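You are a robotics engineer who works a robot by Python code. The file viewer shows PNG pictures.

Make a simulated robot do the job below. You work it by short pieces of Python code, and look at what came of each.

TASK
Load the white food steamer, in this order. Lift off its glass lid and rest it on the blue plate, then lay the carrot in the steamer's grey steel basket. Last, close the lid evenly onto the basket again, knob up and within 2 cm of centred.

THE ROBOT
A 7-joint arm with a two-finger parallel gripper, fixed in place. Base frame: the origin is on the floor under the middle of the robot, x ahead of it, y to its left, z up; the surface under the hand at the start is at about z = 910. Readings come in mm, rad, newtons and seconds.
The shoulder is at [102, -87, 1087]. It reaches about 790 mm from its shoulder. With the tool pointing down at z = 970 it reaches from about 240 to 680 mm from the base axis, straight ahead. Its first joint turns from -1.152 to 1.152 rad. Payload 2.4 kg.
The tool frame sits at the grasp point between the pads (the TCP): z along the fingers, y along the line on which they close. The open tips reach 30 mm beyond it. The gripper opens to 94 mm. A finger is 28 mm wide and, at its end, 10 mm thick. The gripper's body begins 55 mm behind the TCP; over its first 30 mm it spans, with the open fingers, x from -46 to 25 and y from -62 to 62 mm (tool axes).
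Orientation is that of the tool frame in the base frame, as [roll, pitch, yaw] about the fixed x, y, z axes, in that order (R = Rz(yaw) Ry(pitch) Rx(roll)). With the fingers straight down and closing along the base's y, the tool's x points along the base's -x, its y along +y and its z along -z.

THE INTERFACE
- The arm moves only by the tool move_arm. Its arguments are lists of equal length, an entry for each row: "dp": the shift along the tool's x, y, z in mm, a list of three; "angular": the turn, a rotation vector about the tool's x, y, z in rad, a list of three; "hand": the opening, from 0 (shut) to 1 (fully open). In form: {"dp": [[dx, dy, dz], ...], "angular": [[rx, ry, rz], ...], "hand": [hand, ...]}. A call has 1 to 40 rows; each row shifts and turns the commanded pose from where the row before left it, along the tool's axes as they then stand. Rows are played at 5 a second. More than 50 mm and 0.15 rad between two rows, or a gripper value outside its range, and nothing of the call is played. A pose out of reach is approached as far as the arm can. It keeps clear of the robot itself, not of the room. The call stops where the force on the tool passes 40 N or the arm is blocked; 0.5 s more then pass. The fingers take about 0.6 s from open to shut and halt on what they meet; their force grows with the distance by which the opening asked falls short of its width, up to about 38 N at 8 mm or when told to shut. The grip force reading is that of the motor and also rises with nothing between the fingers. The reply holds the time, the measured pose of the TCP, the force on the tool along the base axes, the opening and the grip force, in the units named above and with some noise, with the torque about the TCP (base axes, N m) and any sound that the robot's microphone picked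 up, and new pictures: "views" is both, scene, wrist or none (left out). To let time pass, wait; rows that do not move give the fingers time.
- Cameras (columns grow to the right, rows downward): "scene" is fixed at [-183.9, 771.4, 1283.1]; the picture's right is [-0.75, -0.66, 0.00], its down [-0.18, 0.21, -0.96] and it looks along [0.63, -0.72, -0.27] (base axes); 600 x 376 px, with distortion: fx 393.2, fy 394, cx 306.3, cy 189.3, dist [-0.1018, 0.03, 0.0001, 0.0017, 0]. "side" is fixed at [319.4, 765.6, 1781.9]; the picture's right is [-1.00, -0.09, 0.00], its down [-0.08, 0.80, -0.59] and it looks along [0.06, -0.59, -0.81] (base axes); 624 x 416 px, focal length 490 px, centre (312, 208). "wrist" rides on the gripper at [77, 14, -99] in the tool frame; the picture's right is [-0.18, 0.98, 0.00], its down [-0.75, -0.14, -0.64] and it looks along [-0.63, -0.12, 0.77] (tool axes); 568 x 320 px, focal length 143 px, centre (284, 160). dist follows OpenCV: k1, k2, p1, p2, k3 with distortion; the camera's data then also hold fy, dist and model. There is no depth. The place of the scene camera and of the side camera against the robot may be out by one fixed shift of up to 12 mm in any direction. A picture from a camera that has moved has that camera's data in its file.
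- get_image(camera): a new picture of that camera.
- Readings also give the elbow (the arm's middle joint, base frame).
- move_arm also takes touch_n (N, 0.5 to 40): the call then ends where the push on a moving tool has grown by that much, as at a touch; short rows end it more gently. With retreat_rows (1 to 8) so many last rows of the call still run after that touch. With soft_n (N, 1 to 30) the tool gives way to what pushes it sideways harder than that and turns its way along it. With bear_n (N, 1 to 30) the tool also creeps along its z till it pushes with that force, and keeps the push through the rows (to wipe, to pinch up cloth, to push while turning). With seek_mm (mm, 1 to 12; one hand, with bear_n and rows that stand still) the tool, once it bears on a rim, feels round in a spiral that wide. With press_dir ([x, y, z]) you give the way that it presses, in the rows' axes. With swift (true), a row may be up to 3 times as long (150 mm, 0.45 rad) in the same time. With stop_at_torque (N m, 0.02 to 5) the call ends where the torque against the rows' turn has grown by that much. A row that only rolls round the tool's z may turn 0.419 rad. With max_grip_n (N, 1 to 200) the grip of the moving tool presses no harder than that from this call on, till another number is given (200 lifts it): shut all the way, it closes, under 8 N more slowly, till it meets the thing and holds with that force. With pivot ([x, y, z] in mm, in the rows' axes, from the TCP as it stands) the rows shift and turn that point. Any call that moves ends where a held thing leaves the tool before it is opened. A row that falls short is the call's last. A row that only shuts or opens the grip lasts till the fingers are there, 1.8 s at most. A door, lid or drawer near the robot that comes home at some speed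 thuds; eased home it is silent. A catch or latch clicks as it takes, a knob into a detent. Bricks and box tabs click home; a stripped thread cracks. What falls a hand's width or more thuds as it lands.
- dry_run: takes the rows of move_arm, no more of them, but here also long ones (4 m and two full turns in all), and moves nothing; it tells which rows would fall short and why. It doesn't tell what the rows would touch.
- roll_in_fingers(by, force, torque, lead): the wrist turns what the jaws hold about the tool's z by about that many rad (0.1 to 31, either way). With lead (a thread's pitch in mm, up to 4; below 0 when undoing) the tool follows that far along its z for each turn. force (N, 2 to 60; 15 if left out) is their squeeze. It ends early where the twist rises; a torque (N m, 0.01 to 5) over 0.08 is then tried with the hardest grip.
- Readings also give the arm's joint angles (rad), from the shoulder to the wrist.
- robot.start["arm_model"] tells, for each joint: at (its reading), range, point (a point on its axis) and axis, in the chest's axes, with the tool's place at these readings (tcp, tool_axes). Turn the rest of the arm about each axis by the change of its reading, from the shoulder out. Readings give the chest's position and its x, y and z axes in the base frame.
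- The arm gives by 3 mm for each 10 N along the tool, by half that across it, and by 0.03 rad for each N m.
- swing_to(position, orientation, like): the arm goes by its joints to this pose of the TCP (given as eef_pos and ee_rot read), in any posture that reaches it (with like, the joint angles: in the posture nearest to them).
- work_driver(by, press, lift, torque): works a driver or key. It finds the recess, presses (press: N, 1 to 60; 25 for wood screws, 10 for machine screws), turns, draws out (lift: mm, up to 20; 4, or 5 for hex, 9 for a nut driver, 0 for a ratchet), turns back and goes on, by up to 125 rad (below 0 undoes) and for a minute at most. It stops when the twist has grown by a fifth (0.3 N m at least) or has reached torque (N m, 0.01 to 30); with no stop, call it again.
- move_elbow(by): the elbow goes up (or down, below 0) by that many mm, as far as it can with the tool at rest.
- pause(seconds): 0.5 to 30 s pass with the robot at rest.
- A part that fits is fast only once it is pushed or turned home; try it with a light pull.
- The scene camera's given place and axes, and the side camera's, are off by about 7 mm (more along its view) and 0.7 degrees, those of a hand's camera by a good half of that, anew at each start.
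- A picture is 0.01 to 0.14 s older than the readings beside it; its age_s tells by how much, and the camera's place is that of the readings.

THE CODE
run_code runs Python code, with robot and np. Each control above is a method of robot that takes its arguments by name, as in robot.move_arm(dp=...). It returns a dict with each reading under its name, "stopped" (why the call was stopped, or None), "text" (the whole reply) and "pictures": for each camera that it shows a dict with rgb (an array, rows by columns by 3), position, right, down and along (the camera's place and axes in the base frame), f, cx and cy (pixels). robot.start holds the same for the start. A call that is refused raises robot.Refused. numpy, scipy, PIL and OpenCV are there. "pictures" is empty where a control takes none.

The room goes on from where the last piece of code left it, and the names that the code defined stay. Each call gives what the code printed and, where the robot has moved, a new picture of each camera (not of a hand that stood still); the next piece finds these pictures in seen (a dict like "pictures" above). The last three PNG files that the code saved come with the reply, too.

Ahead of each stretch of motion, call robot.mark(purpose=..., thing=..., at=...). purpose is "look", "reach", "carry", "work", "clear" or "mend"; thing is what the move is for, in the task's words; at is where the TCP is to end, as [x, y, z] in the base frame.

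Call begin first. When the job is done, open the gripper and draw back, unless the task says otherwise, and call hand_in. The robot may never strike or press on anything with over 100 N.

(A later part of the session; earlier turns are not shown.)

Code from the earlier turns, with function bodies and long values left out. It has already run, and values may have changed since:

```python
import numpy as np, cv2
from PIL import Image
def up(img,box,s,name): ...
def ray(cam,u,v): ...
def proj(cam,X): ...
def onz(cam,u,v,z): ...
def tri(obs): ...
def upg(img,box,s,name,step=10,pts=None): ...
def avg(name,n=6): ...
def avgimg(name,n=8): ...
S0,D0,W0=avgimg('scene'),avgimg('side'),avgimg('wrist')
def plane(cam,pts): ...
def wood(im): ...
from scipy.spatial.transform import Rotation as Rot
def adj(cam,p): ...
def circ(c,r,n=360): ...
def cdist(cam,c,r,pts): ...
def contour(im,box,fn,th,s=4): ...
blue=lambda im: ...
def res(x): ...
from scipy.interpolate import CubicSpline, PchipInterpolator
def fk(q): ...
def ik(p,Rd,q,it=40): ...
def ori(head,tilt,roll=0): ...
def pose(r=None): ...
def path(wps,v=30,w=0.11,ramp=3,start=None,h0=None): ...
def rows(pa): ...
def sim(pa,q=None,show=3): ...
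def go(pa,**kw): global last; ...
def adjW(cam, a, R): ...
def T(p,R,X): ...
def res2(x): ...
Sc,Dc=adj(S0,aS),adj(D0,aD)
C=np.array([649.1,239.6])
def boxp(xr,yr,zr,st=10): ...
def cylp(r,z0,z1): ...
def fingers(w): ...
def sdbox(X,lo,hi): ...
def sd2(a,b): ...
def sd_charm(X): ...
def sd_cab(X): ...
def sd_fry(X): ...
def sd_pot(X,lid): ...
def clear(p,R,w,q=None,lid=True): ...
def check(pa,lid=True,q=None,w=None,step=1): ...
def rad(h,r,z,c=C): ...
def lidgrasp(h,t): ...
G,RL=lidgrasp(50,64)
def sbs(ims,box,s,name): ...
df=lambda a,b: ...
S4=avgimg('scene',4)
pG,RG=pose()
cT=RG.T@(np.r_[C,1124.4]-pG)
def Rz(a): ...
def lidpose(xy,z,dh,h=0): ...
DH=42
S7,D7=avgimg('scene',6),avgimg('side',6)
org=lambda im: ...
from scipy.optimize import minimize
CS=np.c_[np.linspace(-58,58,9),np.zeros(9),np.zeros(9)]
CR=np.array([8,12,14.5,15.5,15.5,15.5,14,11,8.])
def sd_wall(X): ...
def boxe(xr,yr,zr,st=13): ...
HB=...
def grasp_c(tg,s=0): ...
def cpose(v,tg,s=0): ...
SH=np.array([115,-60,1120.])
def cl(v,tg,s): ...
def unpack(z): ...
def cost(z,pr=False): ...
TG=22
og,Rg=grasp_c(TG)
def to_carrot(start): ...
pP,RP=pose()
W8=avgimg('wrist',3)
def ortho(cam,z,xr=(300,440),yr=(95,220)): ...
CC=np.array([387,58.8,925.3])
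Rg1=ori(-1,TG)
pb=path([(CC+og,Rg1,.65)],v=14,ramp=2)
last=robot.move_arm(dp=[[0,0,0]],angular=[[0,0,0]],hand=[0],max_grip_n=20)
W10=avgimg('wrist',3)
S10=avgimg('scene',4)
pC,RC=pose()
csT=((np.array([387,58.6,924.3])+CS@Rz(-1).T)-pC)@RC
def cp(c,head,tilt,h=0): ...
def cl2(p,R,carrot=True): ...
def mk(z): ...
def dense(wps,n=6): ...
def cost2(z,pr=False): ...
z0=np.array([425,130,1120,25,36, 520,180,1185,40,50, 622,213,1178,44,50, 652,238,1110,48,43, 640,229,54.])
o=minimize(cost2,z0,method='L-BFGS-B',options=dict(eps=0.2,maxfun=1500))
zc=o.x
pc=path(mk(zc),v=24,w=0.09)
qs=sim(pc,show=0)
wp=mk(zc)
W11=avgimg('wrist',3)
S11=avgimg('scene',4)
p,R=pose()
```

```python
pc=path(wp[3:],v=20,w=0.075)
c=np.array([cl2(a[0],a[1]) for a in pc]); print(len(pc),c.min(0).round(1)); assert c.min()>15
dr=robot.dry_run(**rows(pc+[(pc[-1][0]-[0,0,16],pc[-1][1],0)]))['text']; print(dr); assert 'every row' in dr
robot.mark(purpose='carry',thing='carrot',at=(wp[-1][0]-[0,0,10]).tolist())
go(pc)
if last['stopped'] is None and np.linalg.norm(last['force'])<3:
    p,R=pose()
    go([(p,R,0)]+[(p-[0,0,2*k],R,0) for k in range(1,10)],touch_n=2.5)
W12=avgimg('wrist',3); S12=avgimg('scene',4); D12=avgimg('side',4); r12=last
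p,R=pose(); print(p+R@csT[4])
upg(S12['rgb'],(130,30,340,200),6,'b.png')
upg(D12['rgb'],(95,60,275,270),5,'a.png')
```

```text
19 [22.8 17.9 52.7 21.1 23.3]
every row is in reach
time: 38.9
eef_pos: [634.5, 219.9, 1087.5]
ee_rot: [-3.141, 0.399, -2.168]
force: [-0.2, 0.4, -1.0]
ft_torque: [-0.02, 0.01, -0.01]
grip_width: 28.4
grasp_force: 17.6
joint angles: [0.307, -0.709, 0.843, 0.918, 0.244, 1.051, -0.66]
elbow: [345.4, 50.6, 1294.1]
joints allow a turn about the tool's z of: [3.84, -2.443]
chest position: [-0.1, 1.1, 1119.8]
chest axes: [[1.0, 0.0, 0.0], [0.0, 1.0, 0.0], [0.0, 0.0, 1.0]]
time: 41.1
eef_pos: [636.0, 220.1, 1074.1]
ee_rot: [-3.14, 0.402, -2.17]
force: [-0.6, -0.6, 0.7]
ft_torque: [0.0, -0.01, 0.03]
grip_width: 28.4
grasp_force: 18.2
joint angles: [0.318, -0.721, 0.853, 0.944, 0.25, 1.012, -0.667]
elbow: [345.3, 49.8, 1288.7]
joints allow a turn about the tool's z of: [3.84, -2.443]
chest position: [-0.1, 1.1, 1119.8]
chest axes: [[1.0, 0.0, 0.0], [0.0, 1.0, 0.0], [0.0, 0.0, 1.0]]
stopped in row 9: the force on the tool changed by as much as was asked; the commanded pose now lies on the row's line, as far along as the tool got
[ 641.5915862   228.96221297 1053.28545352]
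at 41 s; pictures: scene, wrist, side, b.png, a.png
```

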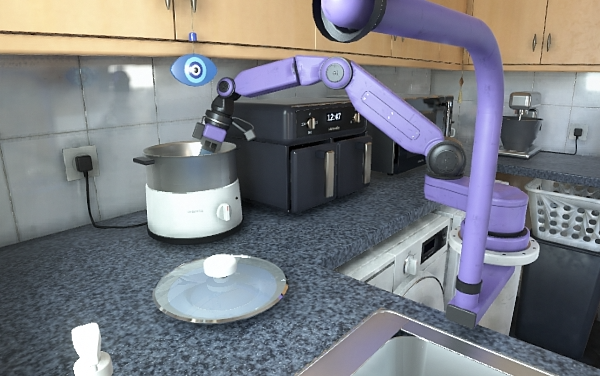

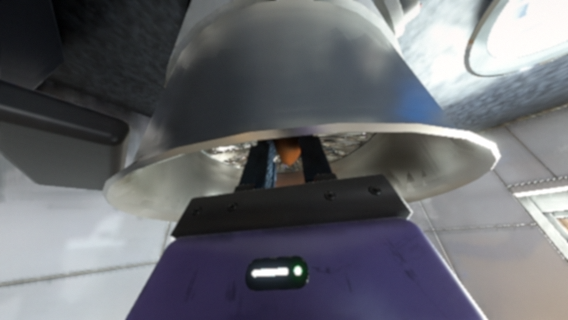

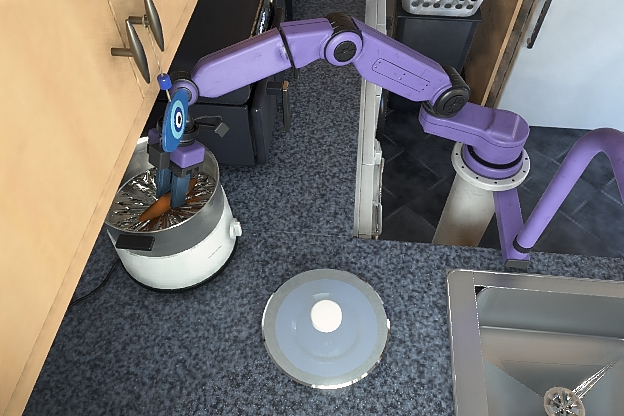

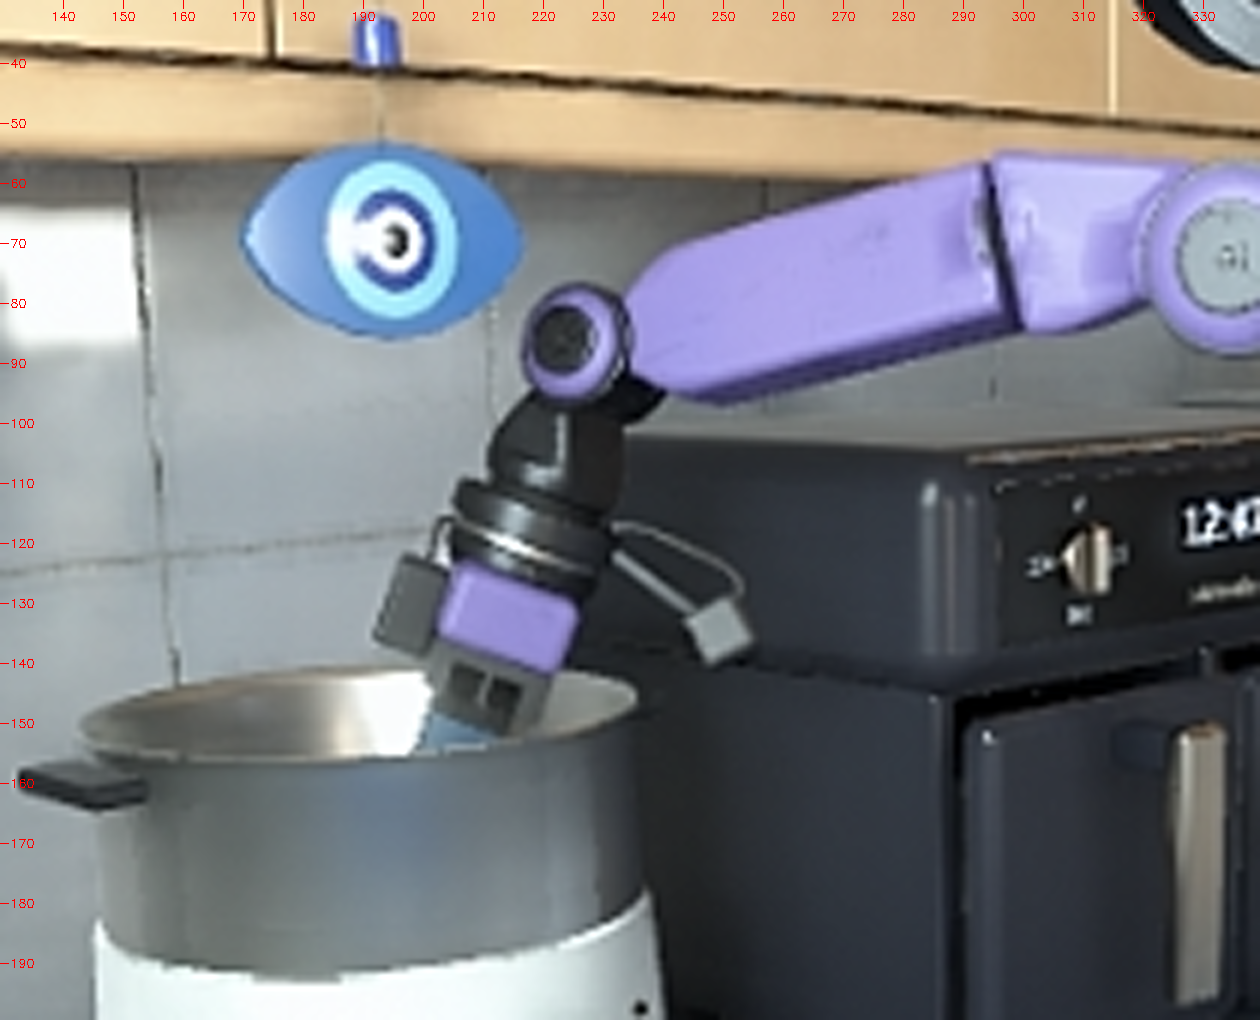

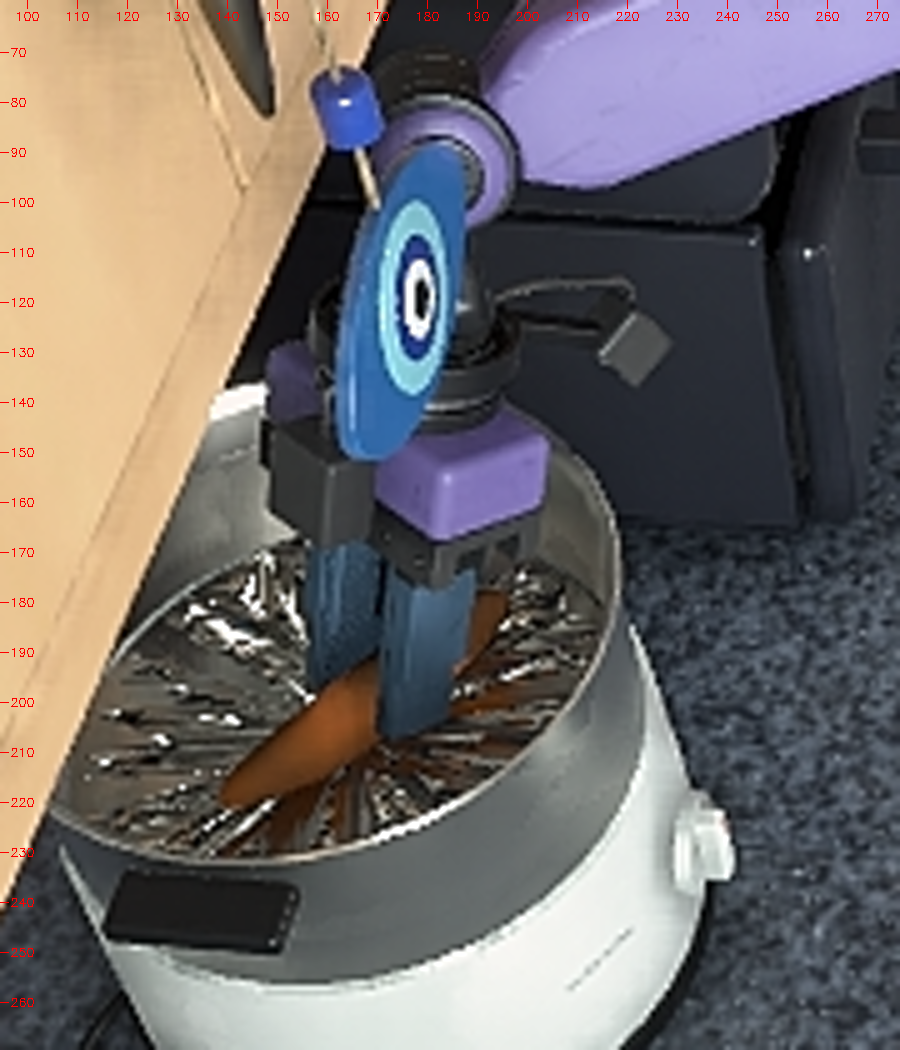

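```python
wh=lambda im: im.min(2)
for nm,im in (('held',D7),('now',D12)):
    c=contour(im['rgb'],(305,292,347,338),wh,195); print(nm,c.min(0),c.max(0))
for nm,im in (('held',S7),('now',S12)):
    c=contour(im['rgb'],(198,248,242,282),wh,225); print(nm,c.min(0),c.max(0))
h1=0.53
wpo=[((636,221,1098),ori(55,33),h1),((634,222,1132),ori(50,46),h1),((603,203,1178),ori(47,56),h1),((500,212,1184),ori(54,60),.7),((385,300,1125),ori(74,62),.85),(pP+[1,-22,34],RP,.85)]
po=path(wpo,v=26,w=0.09)
qs=check(po,lid=False,step=1)
print(robot.dry_run(**rows(po+[(pP,RP,.85)]))['text'])
```

```text
held [311.875 300.125] [339.875 331.375]
now [310.625 299.625] [341.375 331.875]
held [203.875 254.125] [230.875 276.375]
now [203.375 254.125] [241.375 276.875]
0 [ 636.  220. 1074.] [ 0.32 -0.72  0.85  0.94  0.25  1.01 -0.67] {'charm': 25, 'cab': 28, 'fry': 70, 'pot': 0, 'top': 130}
1 [ 636.  220. 1077.] [ 0.33 -0.73  0.84  0.96  0.27  0.99 -0.68] {'charm': 26, 'cab': 28, 'fry': 69, 'pot': 2, 'top': 133}
2 [ 636.  220. 1083.] [ 0.36 -0.76  0.82  0.99  0.31  0.95 -0.7 ] {'charm': 29, 'cab': 26, 'fry': 68, 'pot': 8, 'top': 139}
3 [ 636.  221. 1092.] [ 0.4  -0.8   0.8   1.03  0.36  0.89 -0.74] {'charm': 35, 'cab': 23, 'fry': 65, 'pot': 14, 'top': 149}
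4 [ 636.  221. 1104.] [ 0.46 -0.85  0.76  1.09  0.44  0.8  -0.79] {'charm': 43, 'cab': 21, 'fry': 63, 'pot': 16, 'top': 161}
5 [ 635.  222. 1116.] [ 0.51 -0.91  0.72  1.14  0.52  0.71 -0.82] {'charm': 49, 'cab': 22, 'fry': 61, 'pot': 21, 'top': 164}
6 [ 634.  222. 1128.] [ 0.56 -0.97  0.69  1.2   0.6   0.61 -0.86] {'charm': 49, 'cab': 26, 'fry': 59, 'pot': 27, 'top': 164}
7 [ 629.  217. 1148.] [ 0.63 -1.04  0.64  1.25  0.69  0.53 -0.92] {'charm': 42, 'cab': 30, 'fry': 55, 'pot': 41, 'top': 164}
8 [ 616.  208. 1168.] [ 0.72 -1.13  0.58  1.32  0.8   0.47 -1.  ] {'charm': 36, 'cab': 40, 'fry': 52, 'pot': 47, 'top': 164}
9 [ 595.  203. 1179.] [ 0.82 -1.25  0.53  1.4   0.92  0.42 -1.1 ] {'charm': 34, 'cab': 54, 'fry': 50, 'pot': 45, 'top': 164}
10 [ 570.  204. 1182.] [ 0.91 -1.36  0.49  1.47  1.03  0.39 -1.21] {'charm': 35, 'cab': 61, 'fry': 54, 'pot': 32, 'top': 164}
11 [ 545.  206. 1183.] [ 0.99 -1.46  0.45  1.53  1.13  0.38 -1.31] {'charm': 45, 'cab': 77, 'fry': 62, 'pot': 32, 'top': 164}
12 [ 519.  209. 1184.] [ 1.06 -1.56  0.42  1.58  1.22  0.38 -1.41] {'charm': 57, 'cab': 93, 'fry': 65, 'pot': 33, 'top': 164}
13 [ 494.  213. 1184.] [ 1.12 -1.64  0.39  1.65  1.33  0.38 -1.53] {'charm': 73, 'cab': 109, 'fry': 70, 'pot': 33, 'top': 164}
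14 [ 471.  223. 1180.] [ 1.12 -1.67  0.36  1.72  1.45  0.39 -1.67] {'charm': 90, 'cab': 126, 'fry': 85, 'pot': 35, 'top': 164}
15 [ 450.  236. 1172.] [ 1.12 -1.71  0.35  1.76  1.55  0.41 -1.79] {'charm': 101, 'cab': 144, 'fry': 103, 'pot': 43, 'top': 164}
16 [ 432.  251. 1163.] [ 1.12 -1.74  0.36  1.79  1.63  0.42 -1.89] {'charm': 113, 'cab': 161, 'fry': 122, 'pot': 55, 'top': 164}
17 [ 416.  267. 1152.] [ 1.12 -1.78  0.38  1.81  1.7   0.44 -1.98] {'charm': 126, 'cab': 177, 'fry': 131, 'pot': 70, 'top': 164}
18 [ 400.  284. 1139.] [ 1.12 -1.82  0.41  1.81  1.77  0.47 -2.06] {'charm': 141, 'cab': 192, 'fry': 140, 'pot': 88, 'top': 164}
19 [ 386.  299. 1126.] [ 1.12 -1.85  0.45  1.81  1.82  0.5  -2.14] {'charm': 157, 'cab': 208, 'fry': 149, 'pot': 102, 'top': 164}
20 [ 372.  314. 1109.] [ 1.12 -1.88  0.5   1.81  1.87  0.54 -2.22] {'charm': 172, 'cab': 225, 'fry': 158, 'pot': 118, 'top': 154}
21 [ 361.  327. 1091.] [ 1.12 -1.9   0.56  1.79  1.91  0.59 -2.29] {'charm': 186, 'cab': 242, 'fry': 165, 'pot': 130, 'top': 135}
22 [ 351.  340. 1071.] [ 1.12 -1.92  0.63  1.77  1.94  0.63 -2.36] {'charm': 201, 'cab': 256, 'fry': 172, 'pot': 138, 'top': 114}
23 [ 343.  351. 1049.] [ 1.11 -1.93  0.7   1.74  1.96  0.67 -2.41] {'charm': 218, 'cab': 268, 'fry': 177, 'pot': 141, 'top': 92}
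24 [ 338.  359. 1033.] [ 1.1  -1.93  0.75  1.72  1.97  0.71 -2.45] {'charm': 228, 'cab': 275, 'fry': 181, 'pot': 141, 'top': 74}
25 [ 335.  365. 1022.] [ 1.09 -1.92  0.79  1.7   1.97  0.73 -2.47] {'charm': 232, 'cab': 277, 'fry': 183, 'pot': 141, 'top': 63}
26 [ 334.  368. 1016.] [ 1.08 -1.92  0.81  1.68  1.97  0.74 -2.48] {'charm': 235, 'cab': 277, 'fry': 184, 'pot': 141, 'top': 57}
every row is in reach
at 41 s; pictures: scene, wrist, side
```

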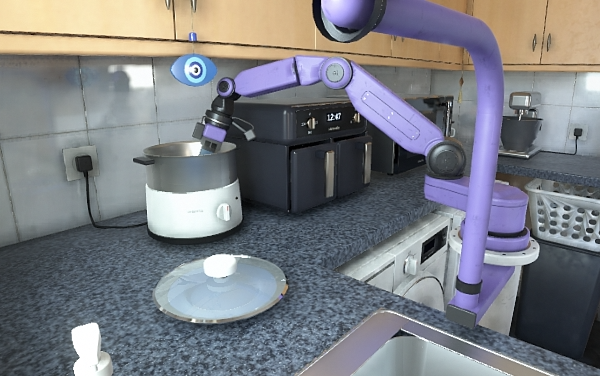

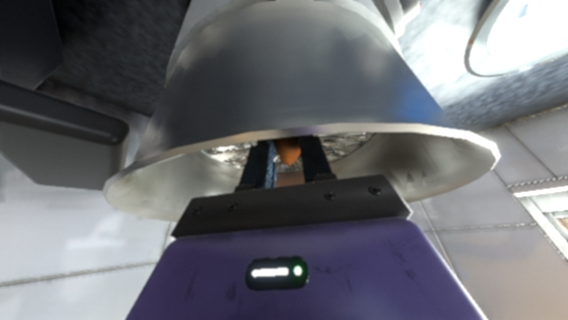

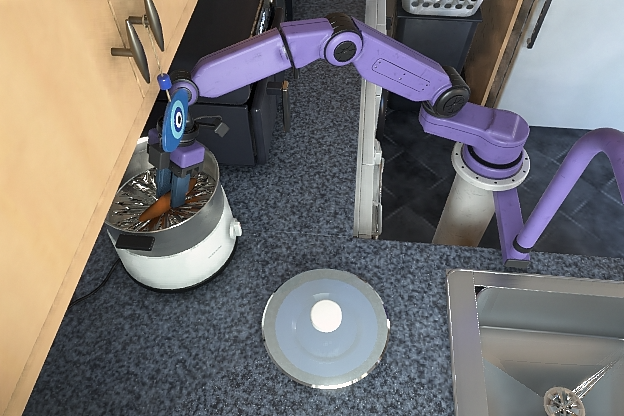

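```python
robot.mark(purpose='clear',thing='carrot',at=[500,212,1184])
last=robot.move_arm(dp=[[0,0,0]],angular=[[0,0,0]],hand=[h1]); print(last['grip_width'],last['force'])
assert last['grip_width']>44
go(path(wpo[:4],v=24,w=0.085))
assert last['stopped'] is None
pl=path(wpo[4:]+[(pP+[0,0,0.7],RP,.85)],v=28,w=0.1,ramp=4,h0=.7)
print([a[0].round(0).tolist() for a in pl[-7:]])
dr=robot.dry_run(**rows(pl))['text']; print(dr); assert 'every row' in dr
robot.mark(purpose='reach',thing='glass lid',at=pP.tolist())
go(pl,max_grip_n=200)
W13=avgimg('wrist',3); S13=avgimg('scene',4); D13=avgimg('side',4); r13=last
print(pose()[0]-pP)
sbs([W8['rgb'],W13['rgb']],(180,70,400,210),3.5,'a.png')
upg(D13['rgb'],(95,120,255,300),5,'b.png',pts=proj(Dc,circ((*C,1121),110,90)))
```

```text
49.5 [-0.5, -0.9, 0.6]
time: 45.3
eef_pos: [500.4, 210.5, 1183.9]
ee_rot: [3.135, 1.053, -2.201]
force: [-0.1, 0.1, -0.1]
ft_torque: [0.02, 0.0, -0.05]
grip_width: 65.6
grasp_force: 0.0
joint angles: [0.977, -1.489, 0.34, 1.723, 1.403, 0.38, -1.613]
elbow: [182.9, -50.5, 1385.4]
joints allow a turn about the tool's z of: [4.712, -1.396]
chest position: [-0.1, 1.1, 1119.8]
chest axes: [[1.0, 0.0, 0.0], [0.0, 1.0, 0.0], [0.0, 0.0, 1.0]]
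[[349.0, 337.0, 1070.0], [340.0, 349.0, 1048.0], [335.0, 361.0, 1026.0], [333.0, 372.0, 1009.0], [333.0, 381.0, 996.0], [333.0, 387.0, 987.0], [333.0, 390.0, 983.0]]
every row is in reach
time: 49.1
eef_pos: [333.3, 389.2, 982.3]
ee_rot: [-3.132, 1.121, -1.539]
force: [0.3, -0.3, -0.3]
ft_torque: [0.02, -0.01, -0.02]
grip_width: 80.4
grasp_force: 0.1
joint angles: [0.833, -1.731, 0.866, 1.756, 2.159, 0.764, -2.669]
elbow: [238.3, 89.0, 1289.5]
joints allow a turn about the tool's z of: [5.934, -0.524]
chest position: [-0.1, 1.1, 1119.8]
chest axes: [[1.0, 0.0, 0.0], [0.0, 1.0, 0.0], [0.0, 0.0, 1.0]]
[ 0.5 -0.3  0.4]
at 49 s; pictures: scene, wrist, side, a.png, b.png
```

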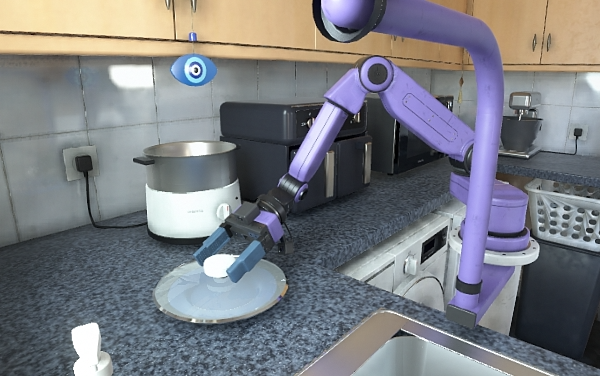

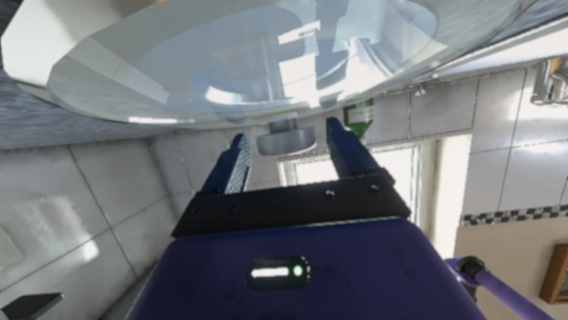

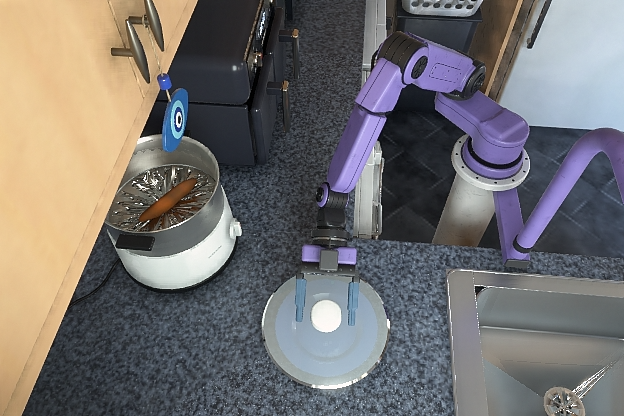

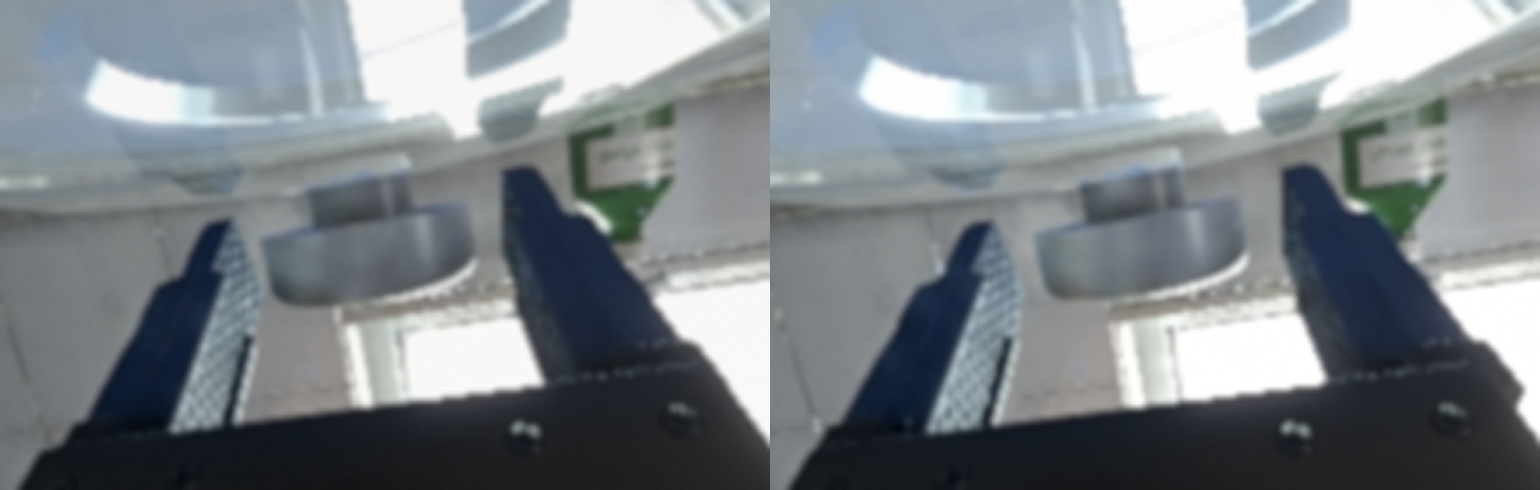

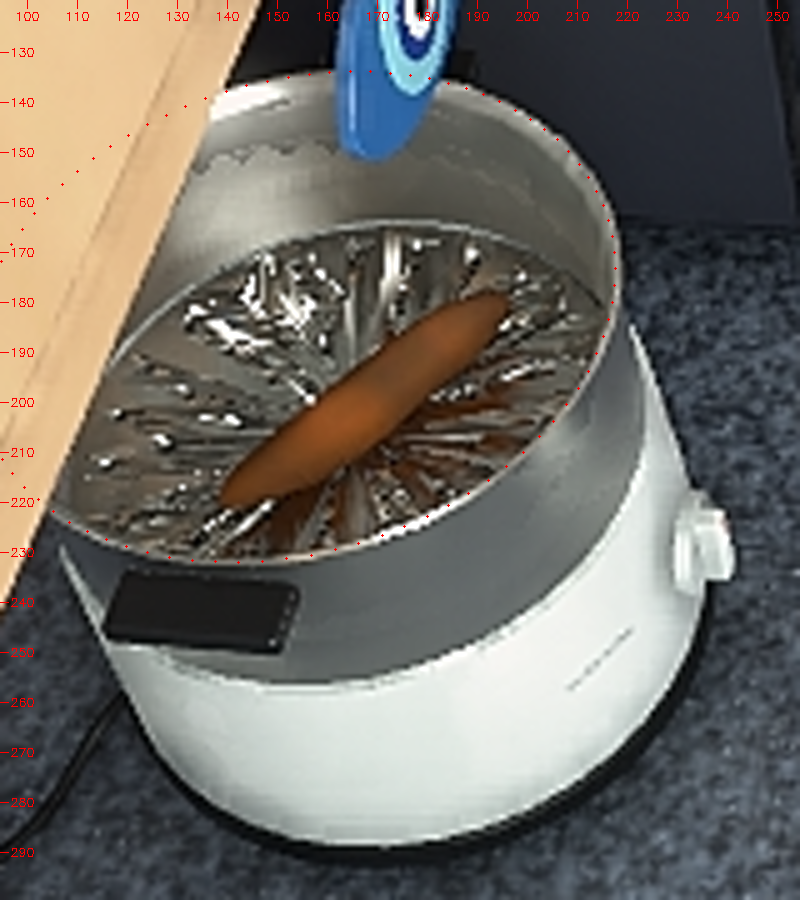

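```python
robot.mark(purpose='reach',thing='glass lid',at=pP.tolist())
last=robot.move_arm(dp=[[0,0,0]]*2,angular=[[0,0,0]]*2,hand=[0,0]); print(last['grip_width'],last['grasp_force'],last['force'])
assert 52<last['grip_width']<57 and last['grasp_force']>30
p,R=pose(); RG1,cT1,pG1=RG,cT,pG
cT=R.T@(pP+RP@cT1-p); RG=Rz(-DH)@R; print(cT)
robot.mark(purpose='carry',thing='glass lid',at=lidpose(C,1124.4,0)[0].tolist())
go(path([(p+[0,0,14],R,0)],v=8,ramp=1))
assert last['stopped'] is None and last['grasp_force']>30 and last['force'][2]<-1.3 and last['grip_width']>52
pr_=path([lidpose((338,388),1055,38),lidpose((395,300),1144,20),lidpose((540,222),1149,2),lidpose(C,1141,0)],v=27)
qs=sim(pr_,show=0)
cc={k:int(min(clear(a[0],a[1],55,q,False)[k] for a,q in zip(pr_,qs))) for k in ('charm','cab','fry','pot')}; print(cc)
lc=min(sd_pot(np.vstack([circ(a[0]+a[1]@cT-[0,0,4],r,60) for r in (116,100,80,60)]),False).min() for a in pr_); print(lc)
dr=robot.dry_run(**rows(pr_))['text']; print(dr); assert 'every row' in dr and min(cc.values())>15 and lc>10
go(pr_)
W14=avgimg('wrist',3); S14=avgimg('scene',6); D14=avgimg('side',6); r14=last
p,R=pose(); c=p+R@cT; print(c)
q=circ((*C,c[2]),115.7,90)
upg(S14['rgb'],(130,80,280,180),8,'a.png',pts=proj(Sc,q))
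upg(D14['rgb'],(95,110,245,250),7,'b.png',pts=proj(Dc,q))
```

```text
54.7 37.8 [-0.8, -0.2, 0.8]
[35.61966172  0.82316234 30.07317431]
time: 51.4
eef_pos: [332.0, 388.4, 994.4]
ee_rot: [-3.132, 1.117, -1.539]
force: [0.0, -0.3, -3.1]
ft_torque: [-0.03, 0.02, 0.0]
grip_width: 54.7
grasp_force: 37.7
joint angles: [0.827, -1.726, 0.827, 1.768, 2.136, 0.749, -2.637]
elbow: [235.2, 84.2, 1294.8]
joints allow a turn about the tool's z of: [5.934, -0.524]
chest position: [-0.1, 1.1, 1119.8]
chest axes: [[1.0, 0.0, 0.0], [0.0, 1.0, 0.0], [0.0, 0.0, 1.0]]
{'charm': 24, 'cab': 34, 'fry': 41, 'pot': 27}
14.317821063276318
every row is in reach
time: 56.4
eef_pos: [644.2, 231.8, 1186.8]
ee_rot: [-3.135, 1.12, -2.27]
force: [-0.3, 1.0, -3.0]
ft_torque: [-0.04, 0.01, 0.0]
grip_width: 54.7
grasp_force: 38.1
joint angles: [0.536, -0.916, 0.592, 1.354, 1.309, 0.449, -1.51]
elbow: [286.9, -1.0, 1346.4]
joints allow a turn about the tool's z of: [4.712, -1.92]
chest position: [-0.1, 1.1, 1119.8]
chest axes: [[1.0, 0.0, 0.0], [0.0, 1.0, 0.0], [0.0, 0.0, 1.0]]
[ 651.15819486  241.04533084 1141.63429297]
at 56 s; pictures: scene, wrist, side, a.png, b.png
```

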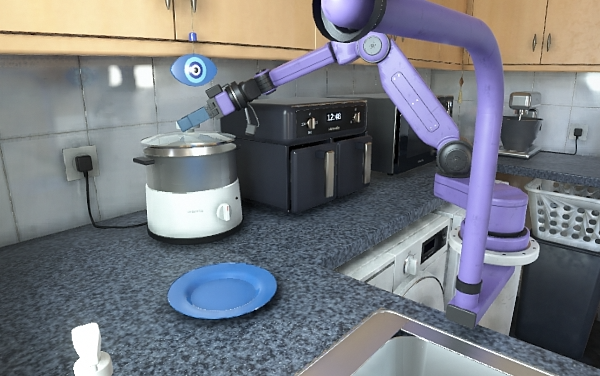

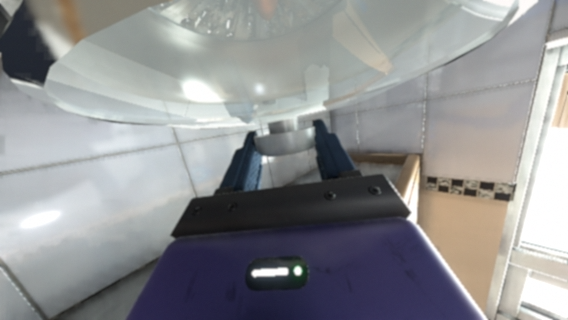

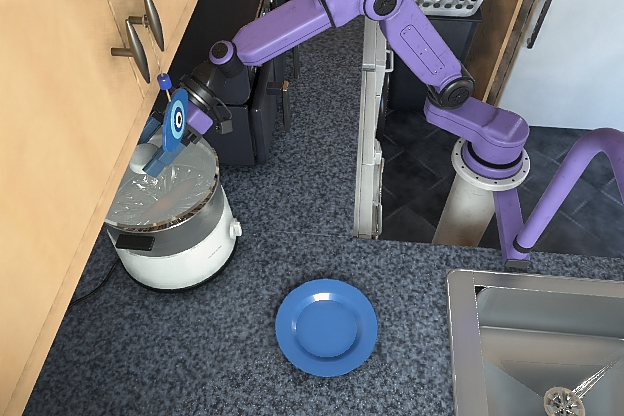

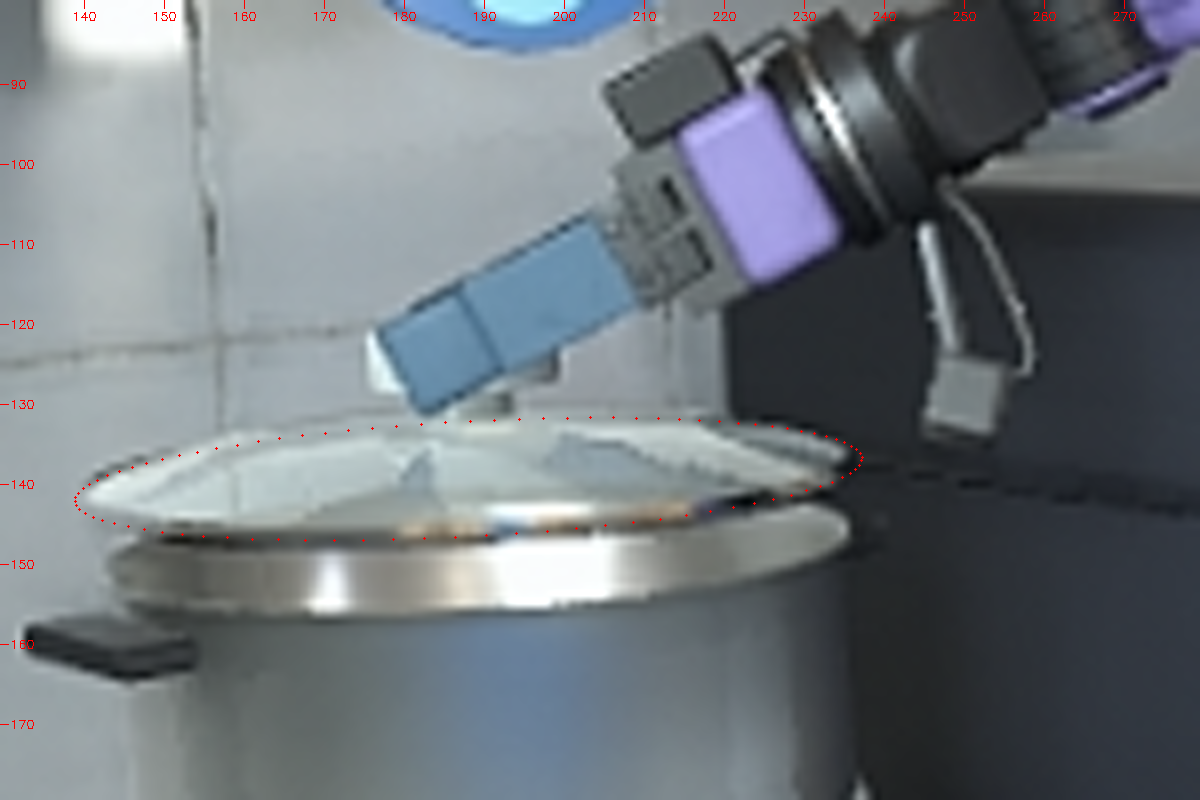

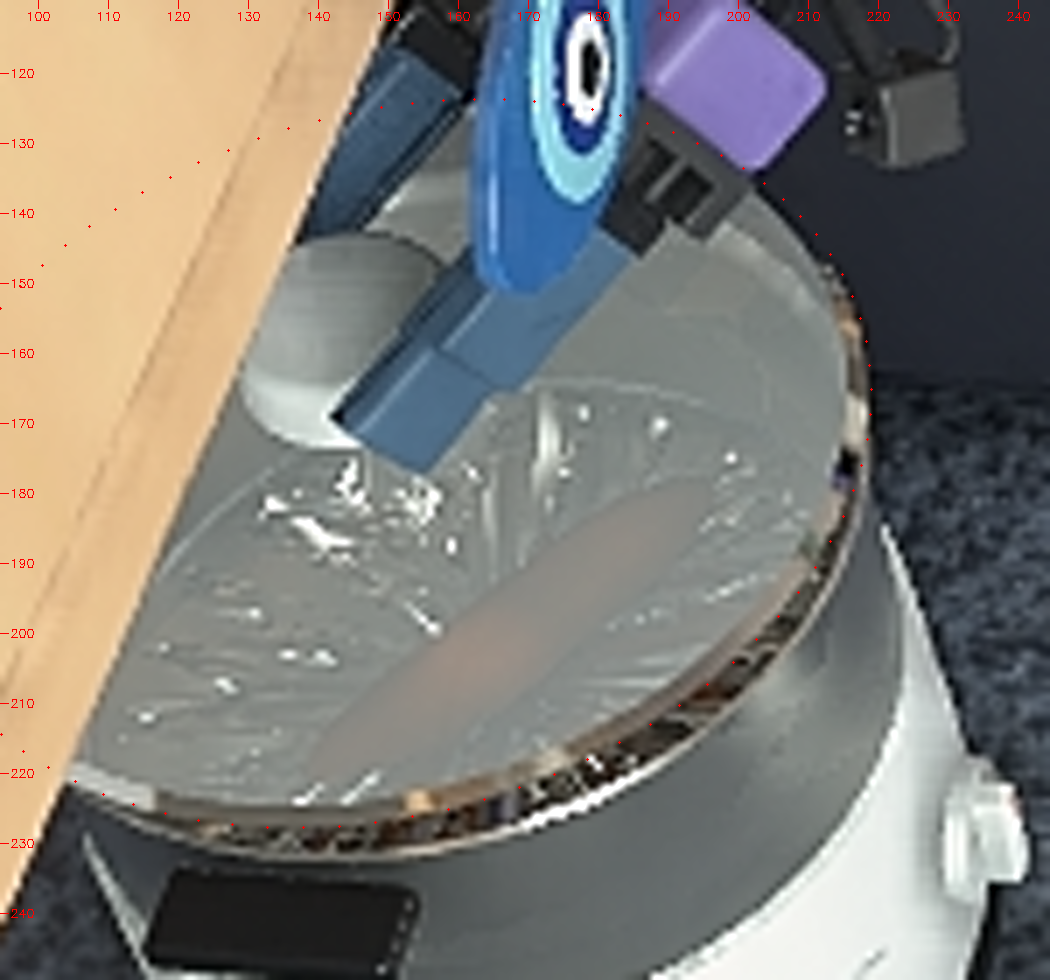

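```python
p,R=pose()
offs=[(-0.4,-0.2,-3),(-0.8,-0.4,-7),(-1,-0.5,-10.5),(-1,-0.5,-13)]+[(-1,-0.5,-13-1.8*k) for k in range(1,7)]
robot.mark(purpose='carry',thing='glass lid',at=(p+[-1,-0.5,-17]).tolist())
go([(p,R,0)]+[(p+o,R,0) for o in np.array(offs)],touch_n=3.5)
S15=avgimg('scene',6); D15=avgimg('side',6); r15=last
p,R=pose(); print(p+R@cT)
sbs([S4['rgb'],S15['rgb']],(130,100,260,180),6,'a.png')
sbs([D0['rgb'],D15['rgb']],(95,110,245,260),5,'b.png')
```

```text
time: 58.8
eef_pos: [641.5, 232.7, 1170.4]
ee_rot: [-3.133, 1.122, -2.269]
force: [0.6, 0.5, -2.3]
ft_torque: [-0.03, -0.05, -0.02]
grip_width: 54.7
grasp_force: 37.8
joint angles: [0.585, -0.974, 0.623, 1.367, 1.4, 0.429, -1.606]
elbow: [290.5, -1.4, 1338.4]
joints allow a turn about the tool's z of: [4.712, -1.92]
chest position: [-0.1, 1.1, 1119.8]
chest axes: [[1.0, 0.0, 0.0], [0.0, 1.0, 0.0], [0.0, 0.0, 1.0]]
stopped in row 9: the force on the tool changed by as much as was asked; the commanded pose now lies on the row's line, as far along as the tool got
[ 648.55376929  241.98360981 1125.25697576]
at 59 s; pictures: scene, wrist, side, a.png, b.png
```

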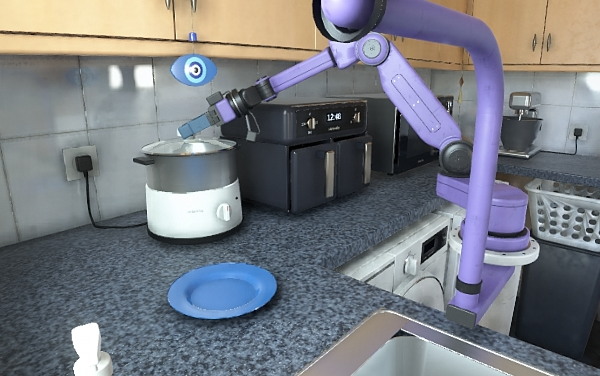

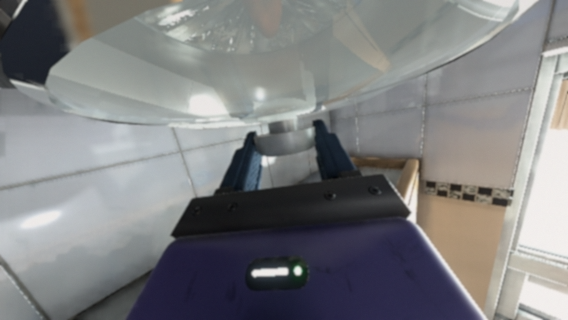

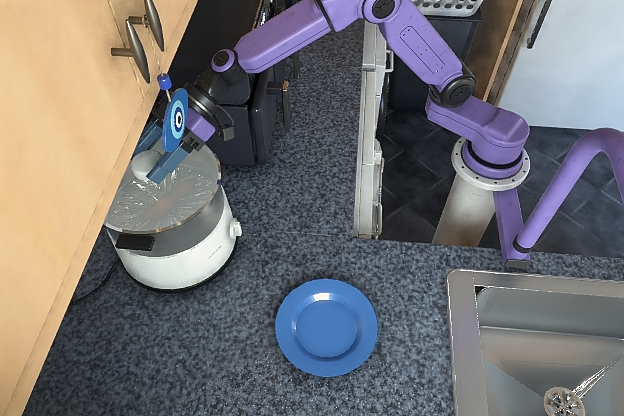

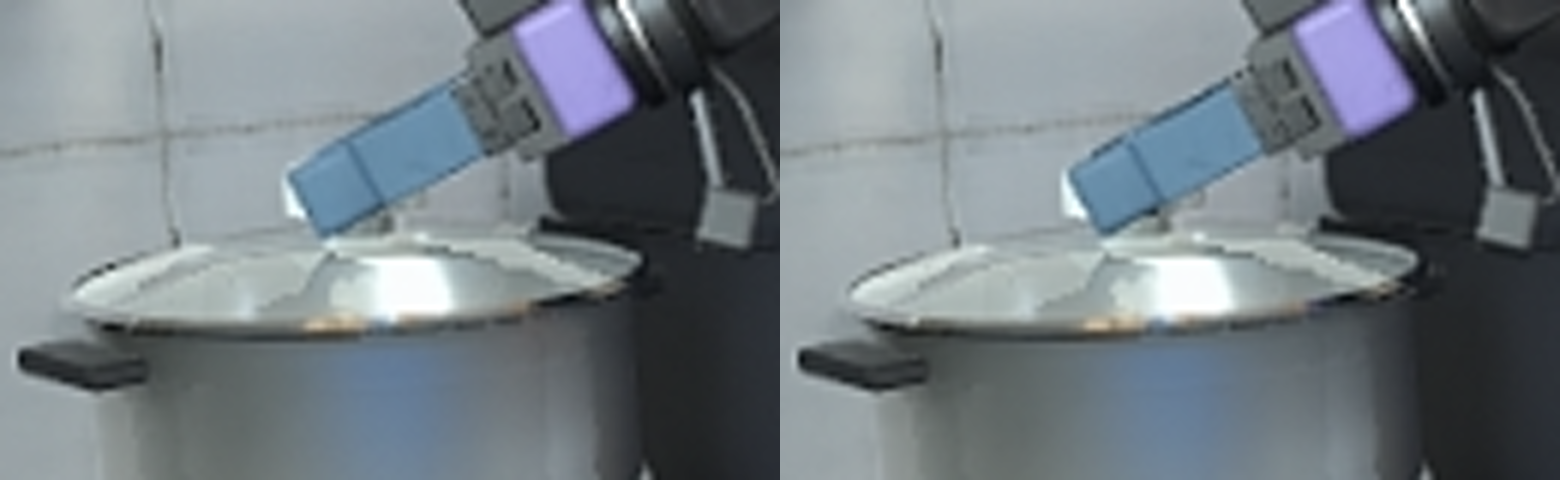

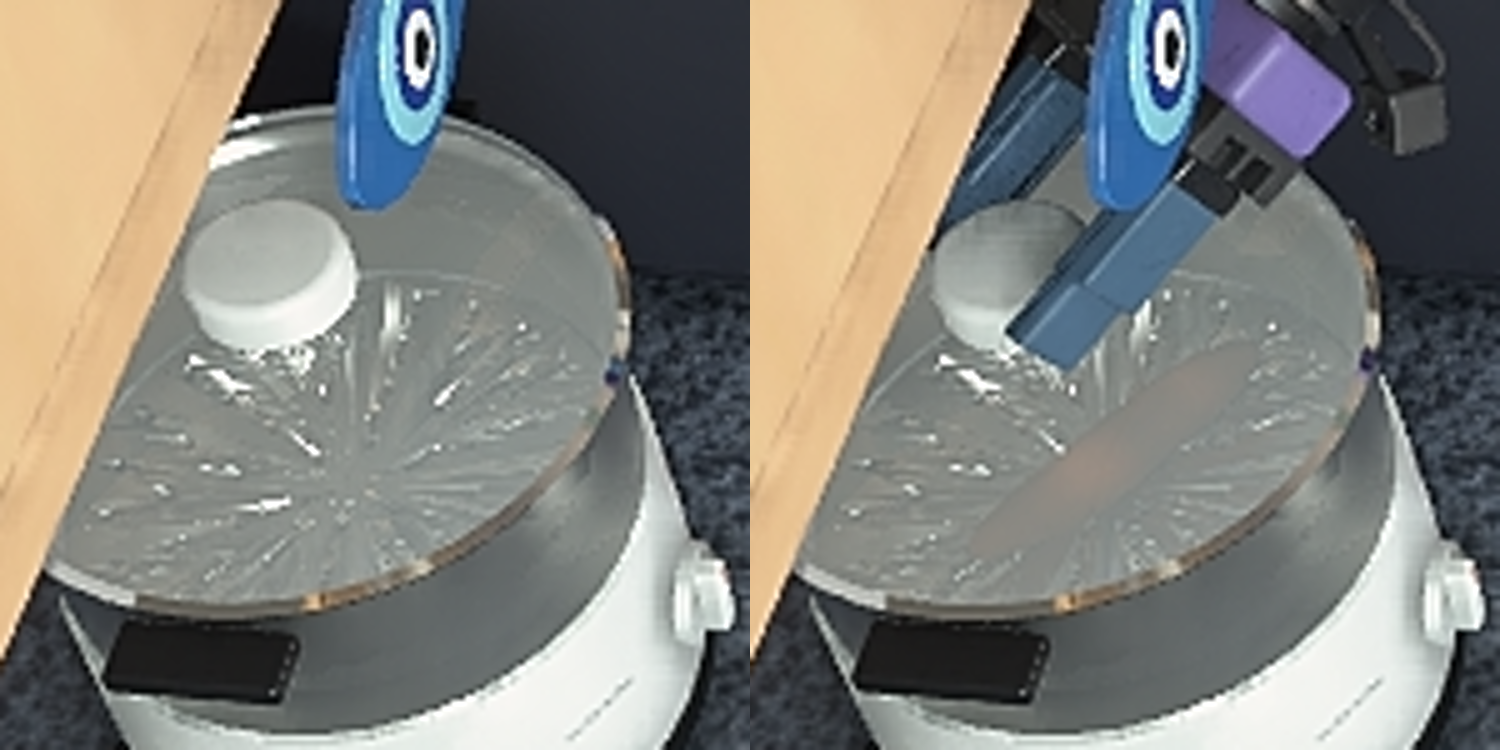

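```python
p,R=pose()
wb=[(rad(50,-62,1185)+[-5,6,0],RL,1),((520,190,1205),ori(50,60),1),((440,165,1235),ori(45,52),1)]
pb=path(wb,v=26); qs=sim(pb,show=0)
cc={k:int(min(clear(a[0],a[1],94,q,True)[k] for a,q in zip(pb,qs))) for k in ('charm','cab','fry','pot')}; print(cc)
dr=robot.dry_run(**rows(pb))['text']; print(dr); assert 'every row' in dr and min(cc['charm'],cc['cab'],cc['fry'])>18
robot.mark(purpose='clear',thing='glass lid',at=[440,165,1235])
go([(p,R,0),(p-[0,0,0.8],R,0),(p-[0,0,0.8],R,1)])
assert last['grip_width']>85
go(path(wb,v=26))
S16=avgimg('scene',8); D16=avgimg('side',8)
sbs([S0['rgb'],S16['rgb'],df(S16,S0)],(120,40,300,330),2.9,'a.png')
sbs([D0['rgb'],D16['rgb'],df(D16,D0)],(95,70,250,300),3.4,'b.png')
Image.fromarray(np.hstack([df(D16,D0)[:376],df(S16,S0)])).save('c.png')
for nm,s_,d_ in (('start',S0,D0),('end',S16,D16)):
    a=contour(s_['rgb'],(170,120,205,137),wh,215); b=contour(d_['rgb'],(128,145,170,180),wh,170)
    a=(a.min(0)+a.max(0))/2; b=(b.min(0)+b.max(0))/2
    print(nm,'knob',tri([(Sc,*a),(Dc,*b)]),'plate',onz(Dc,*contour(d_['rgb'],(268,270,386,385),blue,55).mean(0),931).round(1))
```

```text
{'charm': 38, 'cab': 47, 'fry': 24, 'pot': 5}
every row is in reach
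time: 59.6
eef_pos: [644.1, 230.7, 1169.5]
ee_rot: [-3.133, 1.122, -2.269]
force: [0.3, 1.2, -0.4]
ft_torque: [0.02, 0.04, 0.02]
grip_width: 93.7
grasp_force: 0.1
joint angles: [0.588, -0.977, 0.625, 1.367, 1.405, 0.429, -1.613]
elbow: [290.5, -1.4, 1338.4]
joints allow a turn about the tool's z of: [4.712, -1.92]
chest position: [-0.1, 1.1, 1119.8]
chest axes: [[1.0, 0.0, 0.0], [0.0, 1.0, 0.0], [0.0, 0.0, 1.0]]
time: 62.4
eef_pos: [438.4, 164.6, 1234.6]
ee_rot: [3.138, 0.907, -2.359]
force: [0.7, 0.6, -0.2]
ft_torque: [0.0, -0.01, -0.01]
grip_width: 93.7
grasp_force: 0.1
joint angles: [0.503, -1.018, -0.169, 2.044, 0.531, 0.429, -0.656]
elbow: [96.2, -74.6, 1412.1]
joints allow a turn about the tool's z of: [4.189, -2.443]
chest position: [-0.1, 1.1, 1119.8]
chest axes: [[1.0, 0.0, 0.0], [0.0, 1.0, 0.0], [0.0, 0.0, 1.0]]
start knob (array([ 646.9,  243.6, 1158.7]), [1.7, 1.7]) plate [332.4 406.  931. ]
end knob (array([ 647.1,  243.6, 1158.5]), [2.0, 2.0]) plate [332.4 405.9 931. ]
at 62 s; pictures: scene, wrist, side, a.png, b.png, c.png
```

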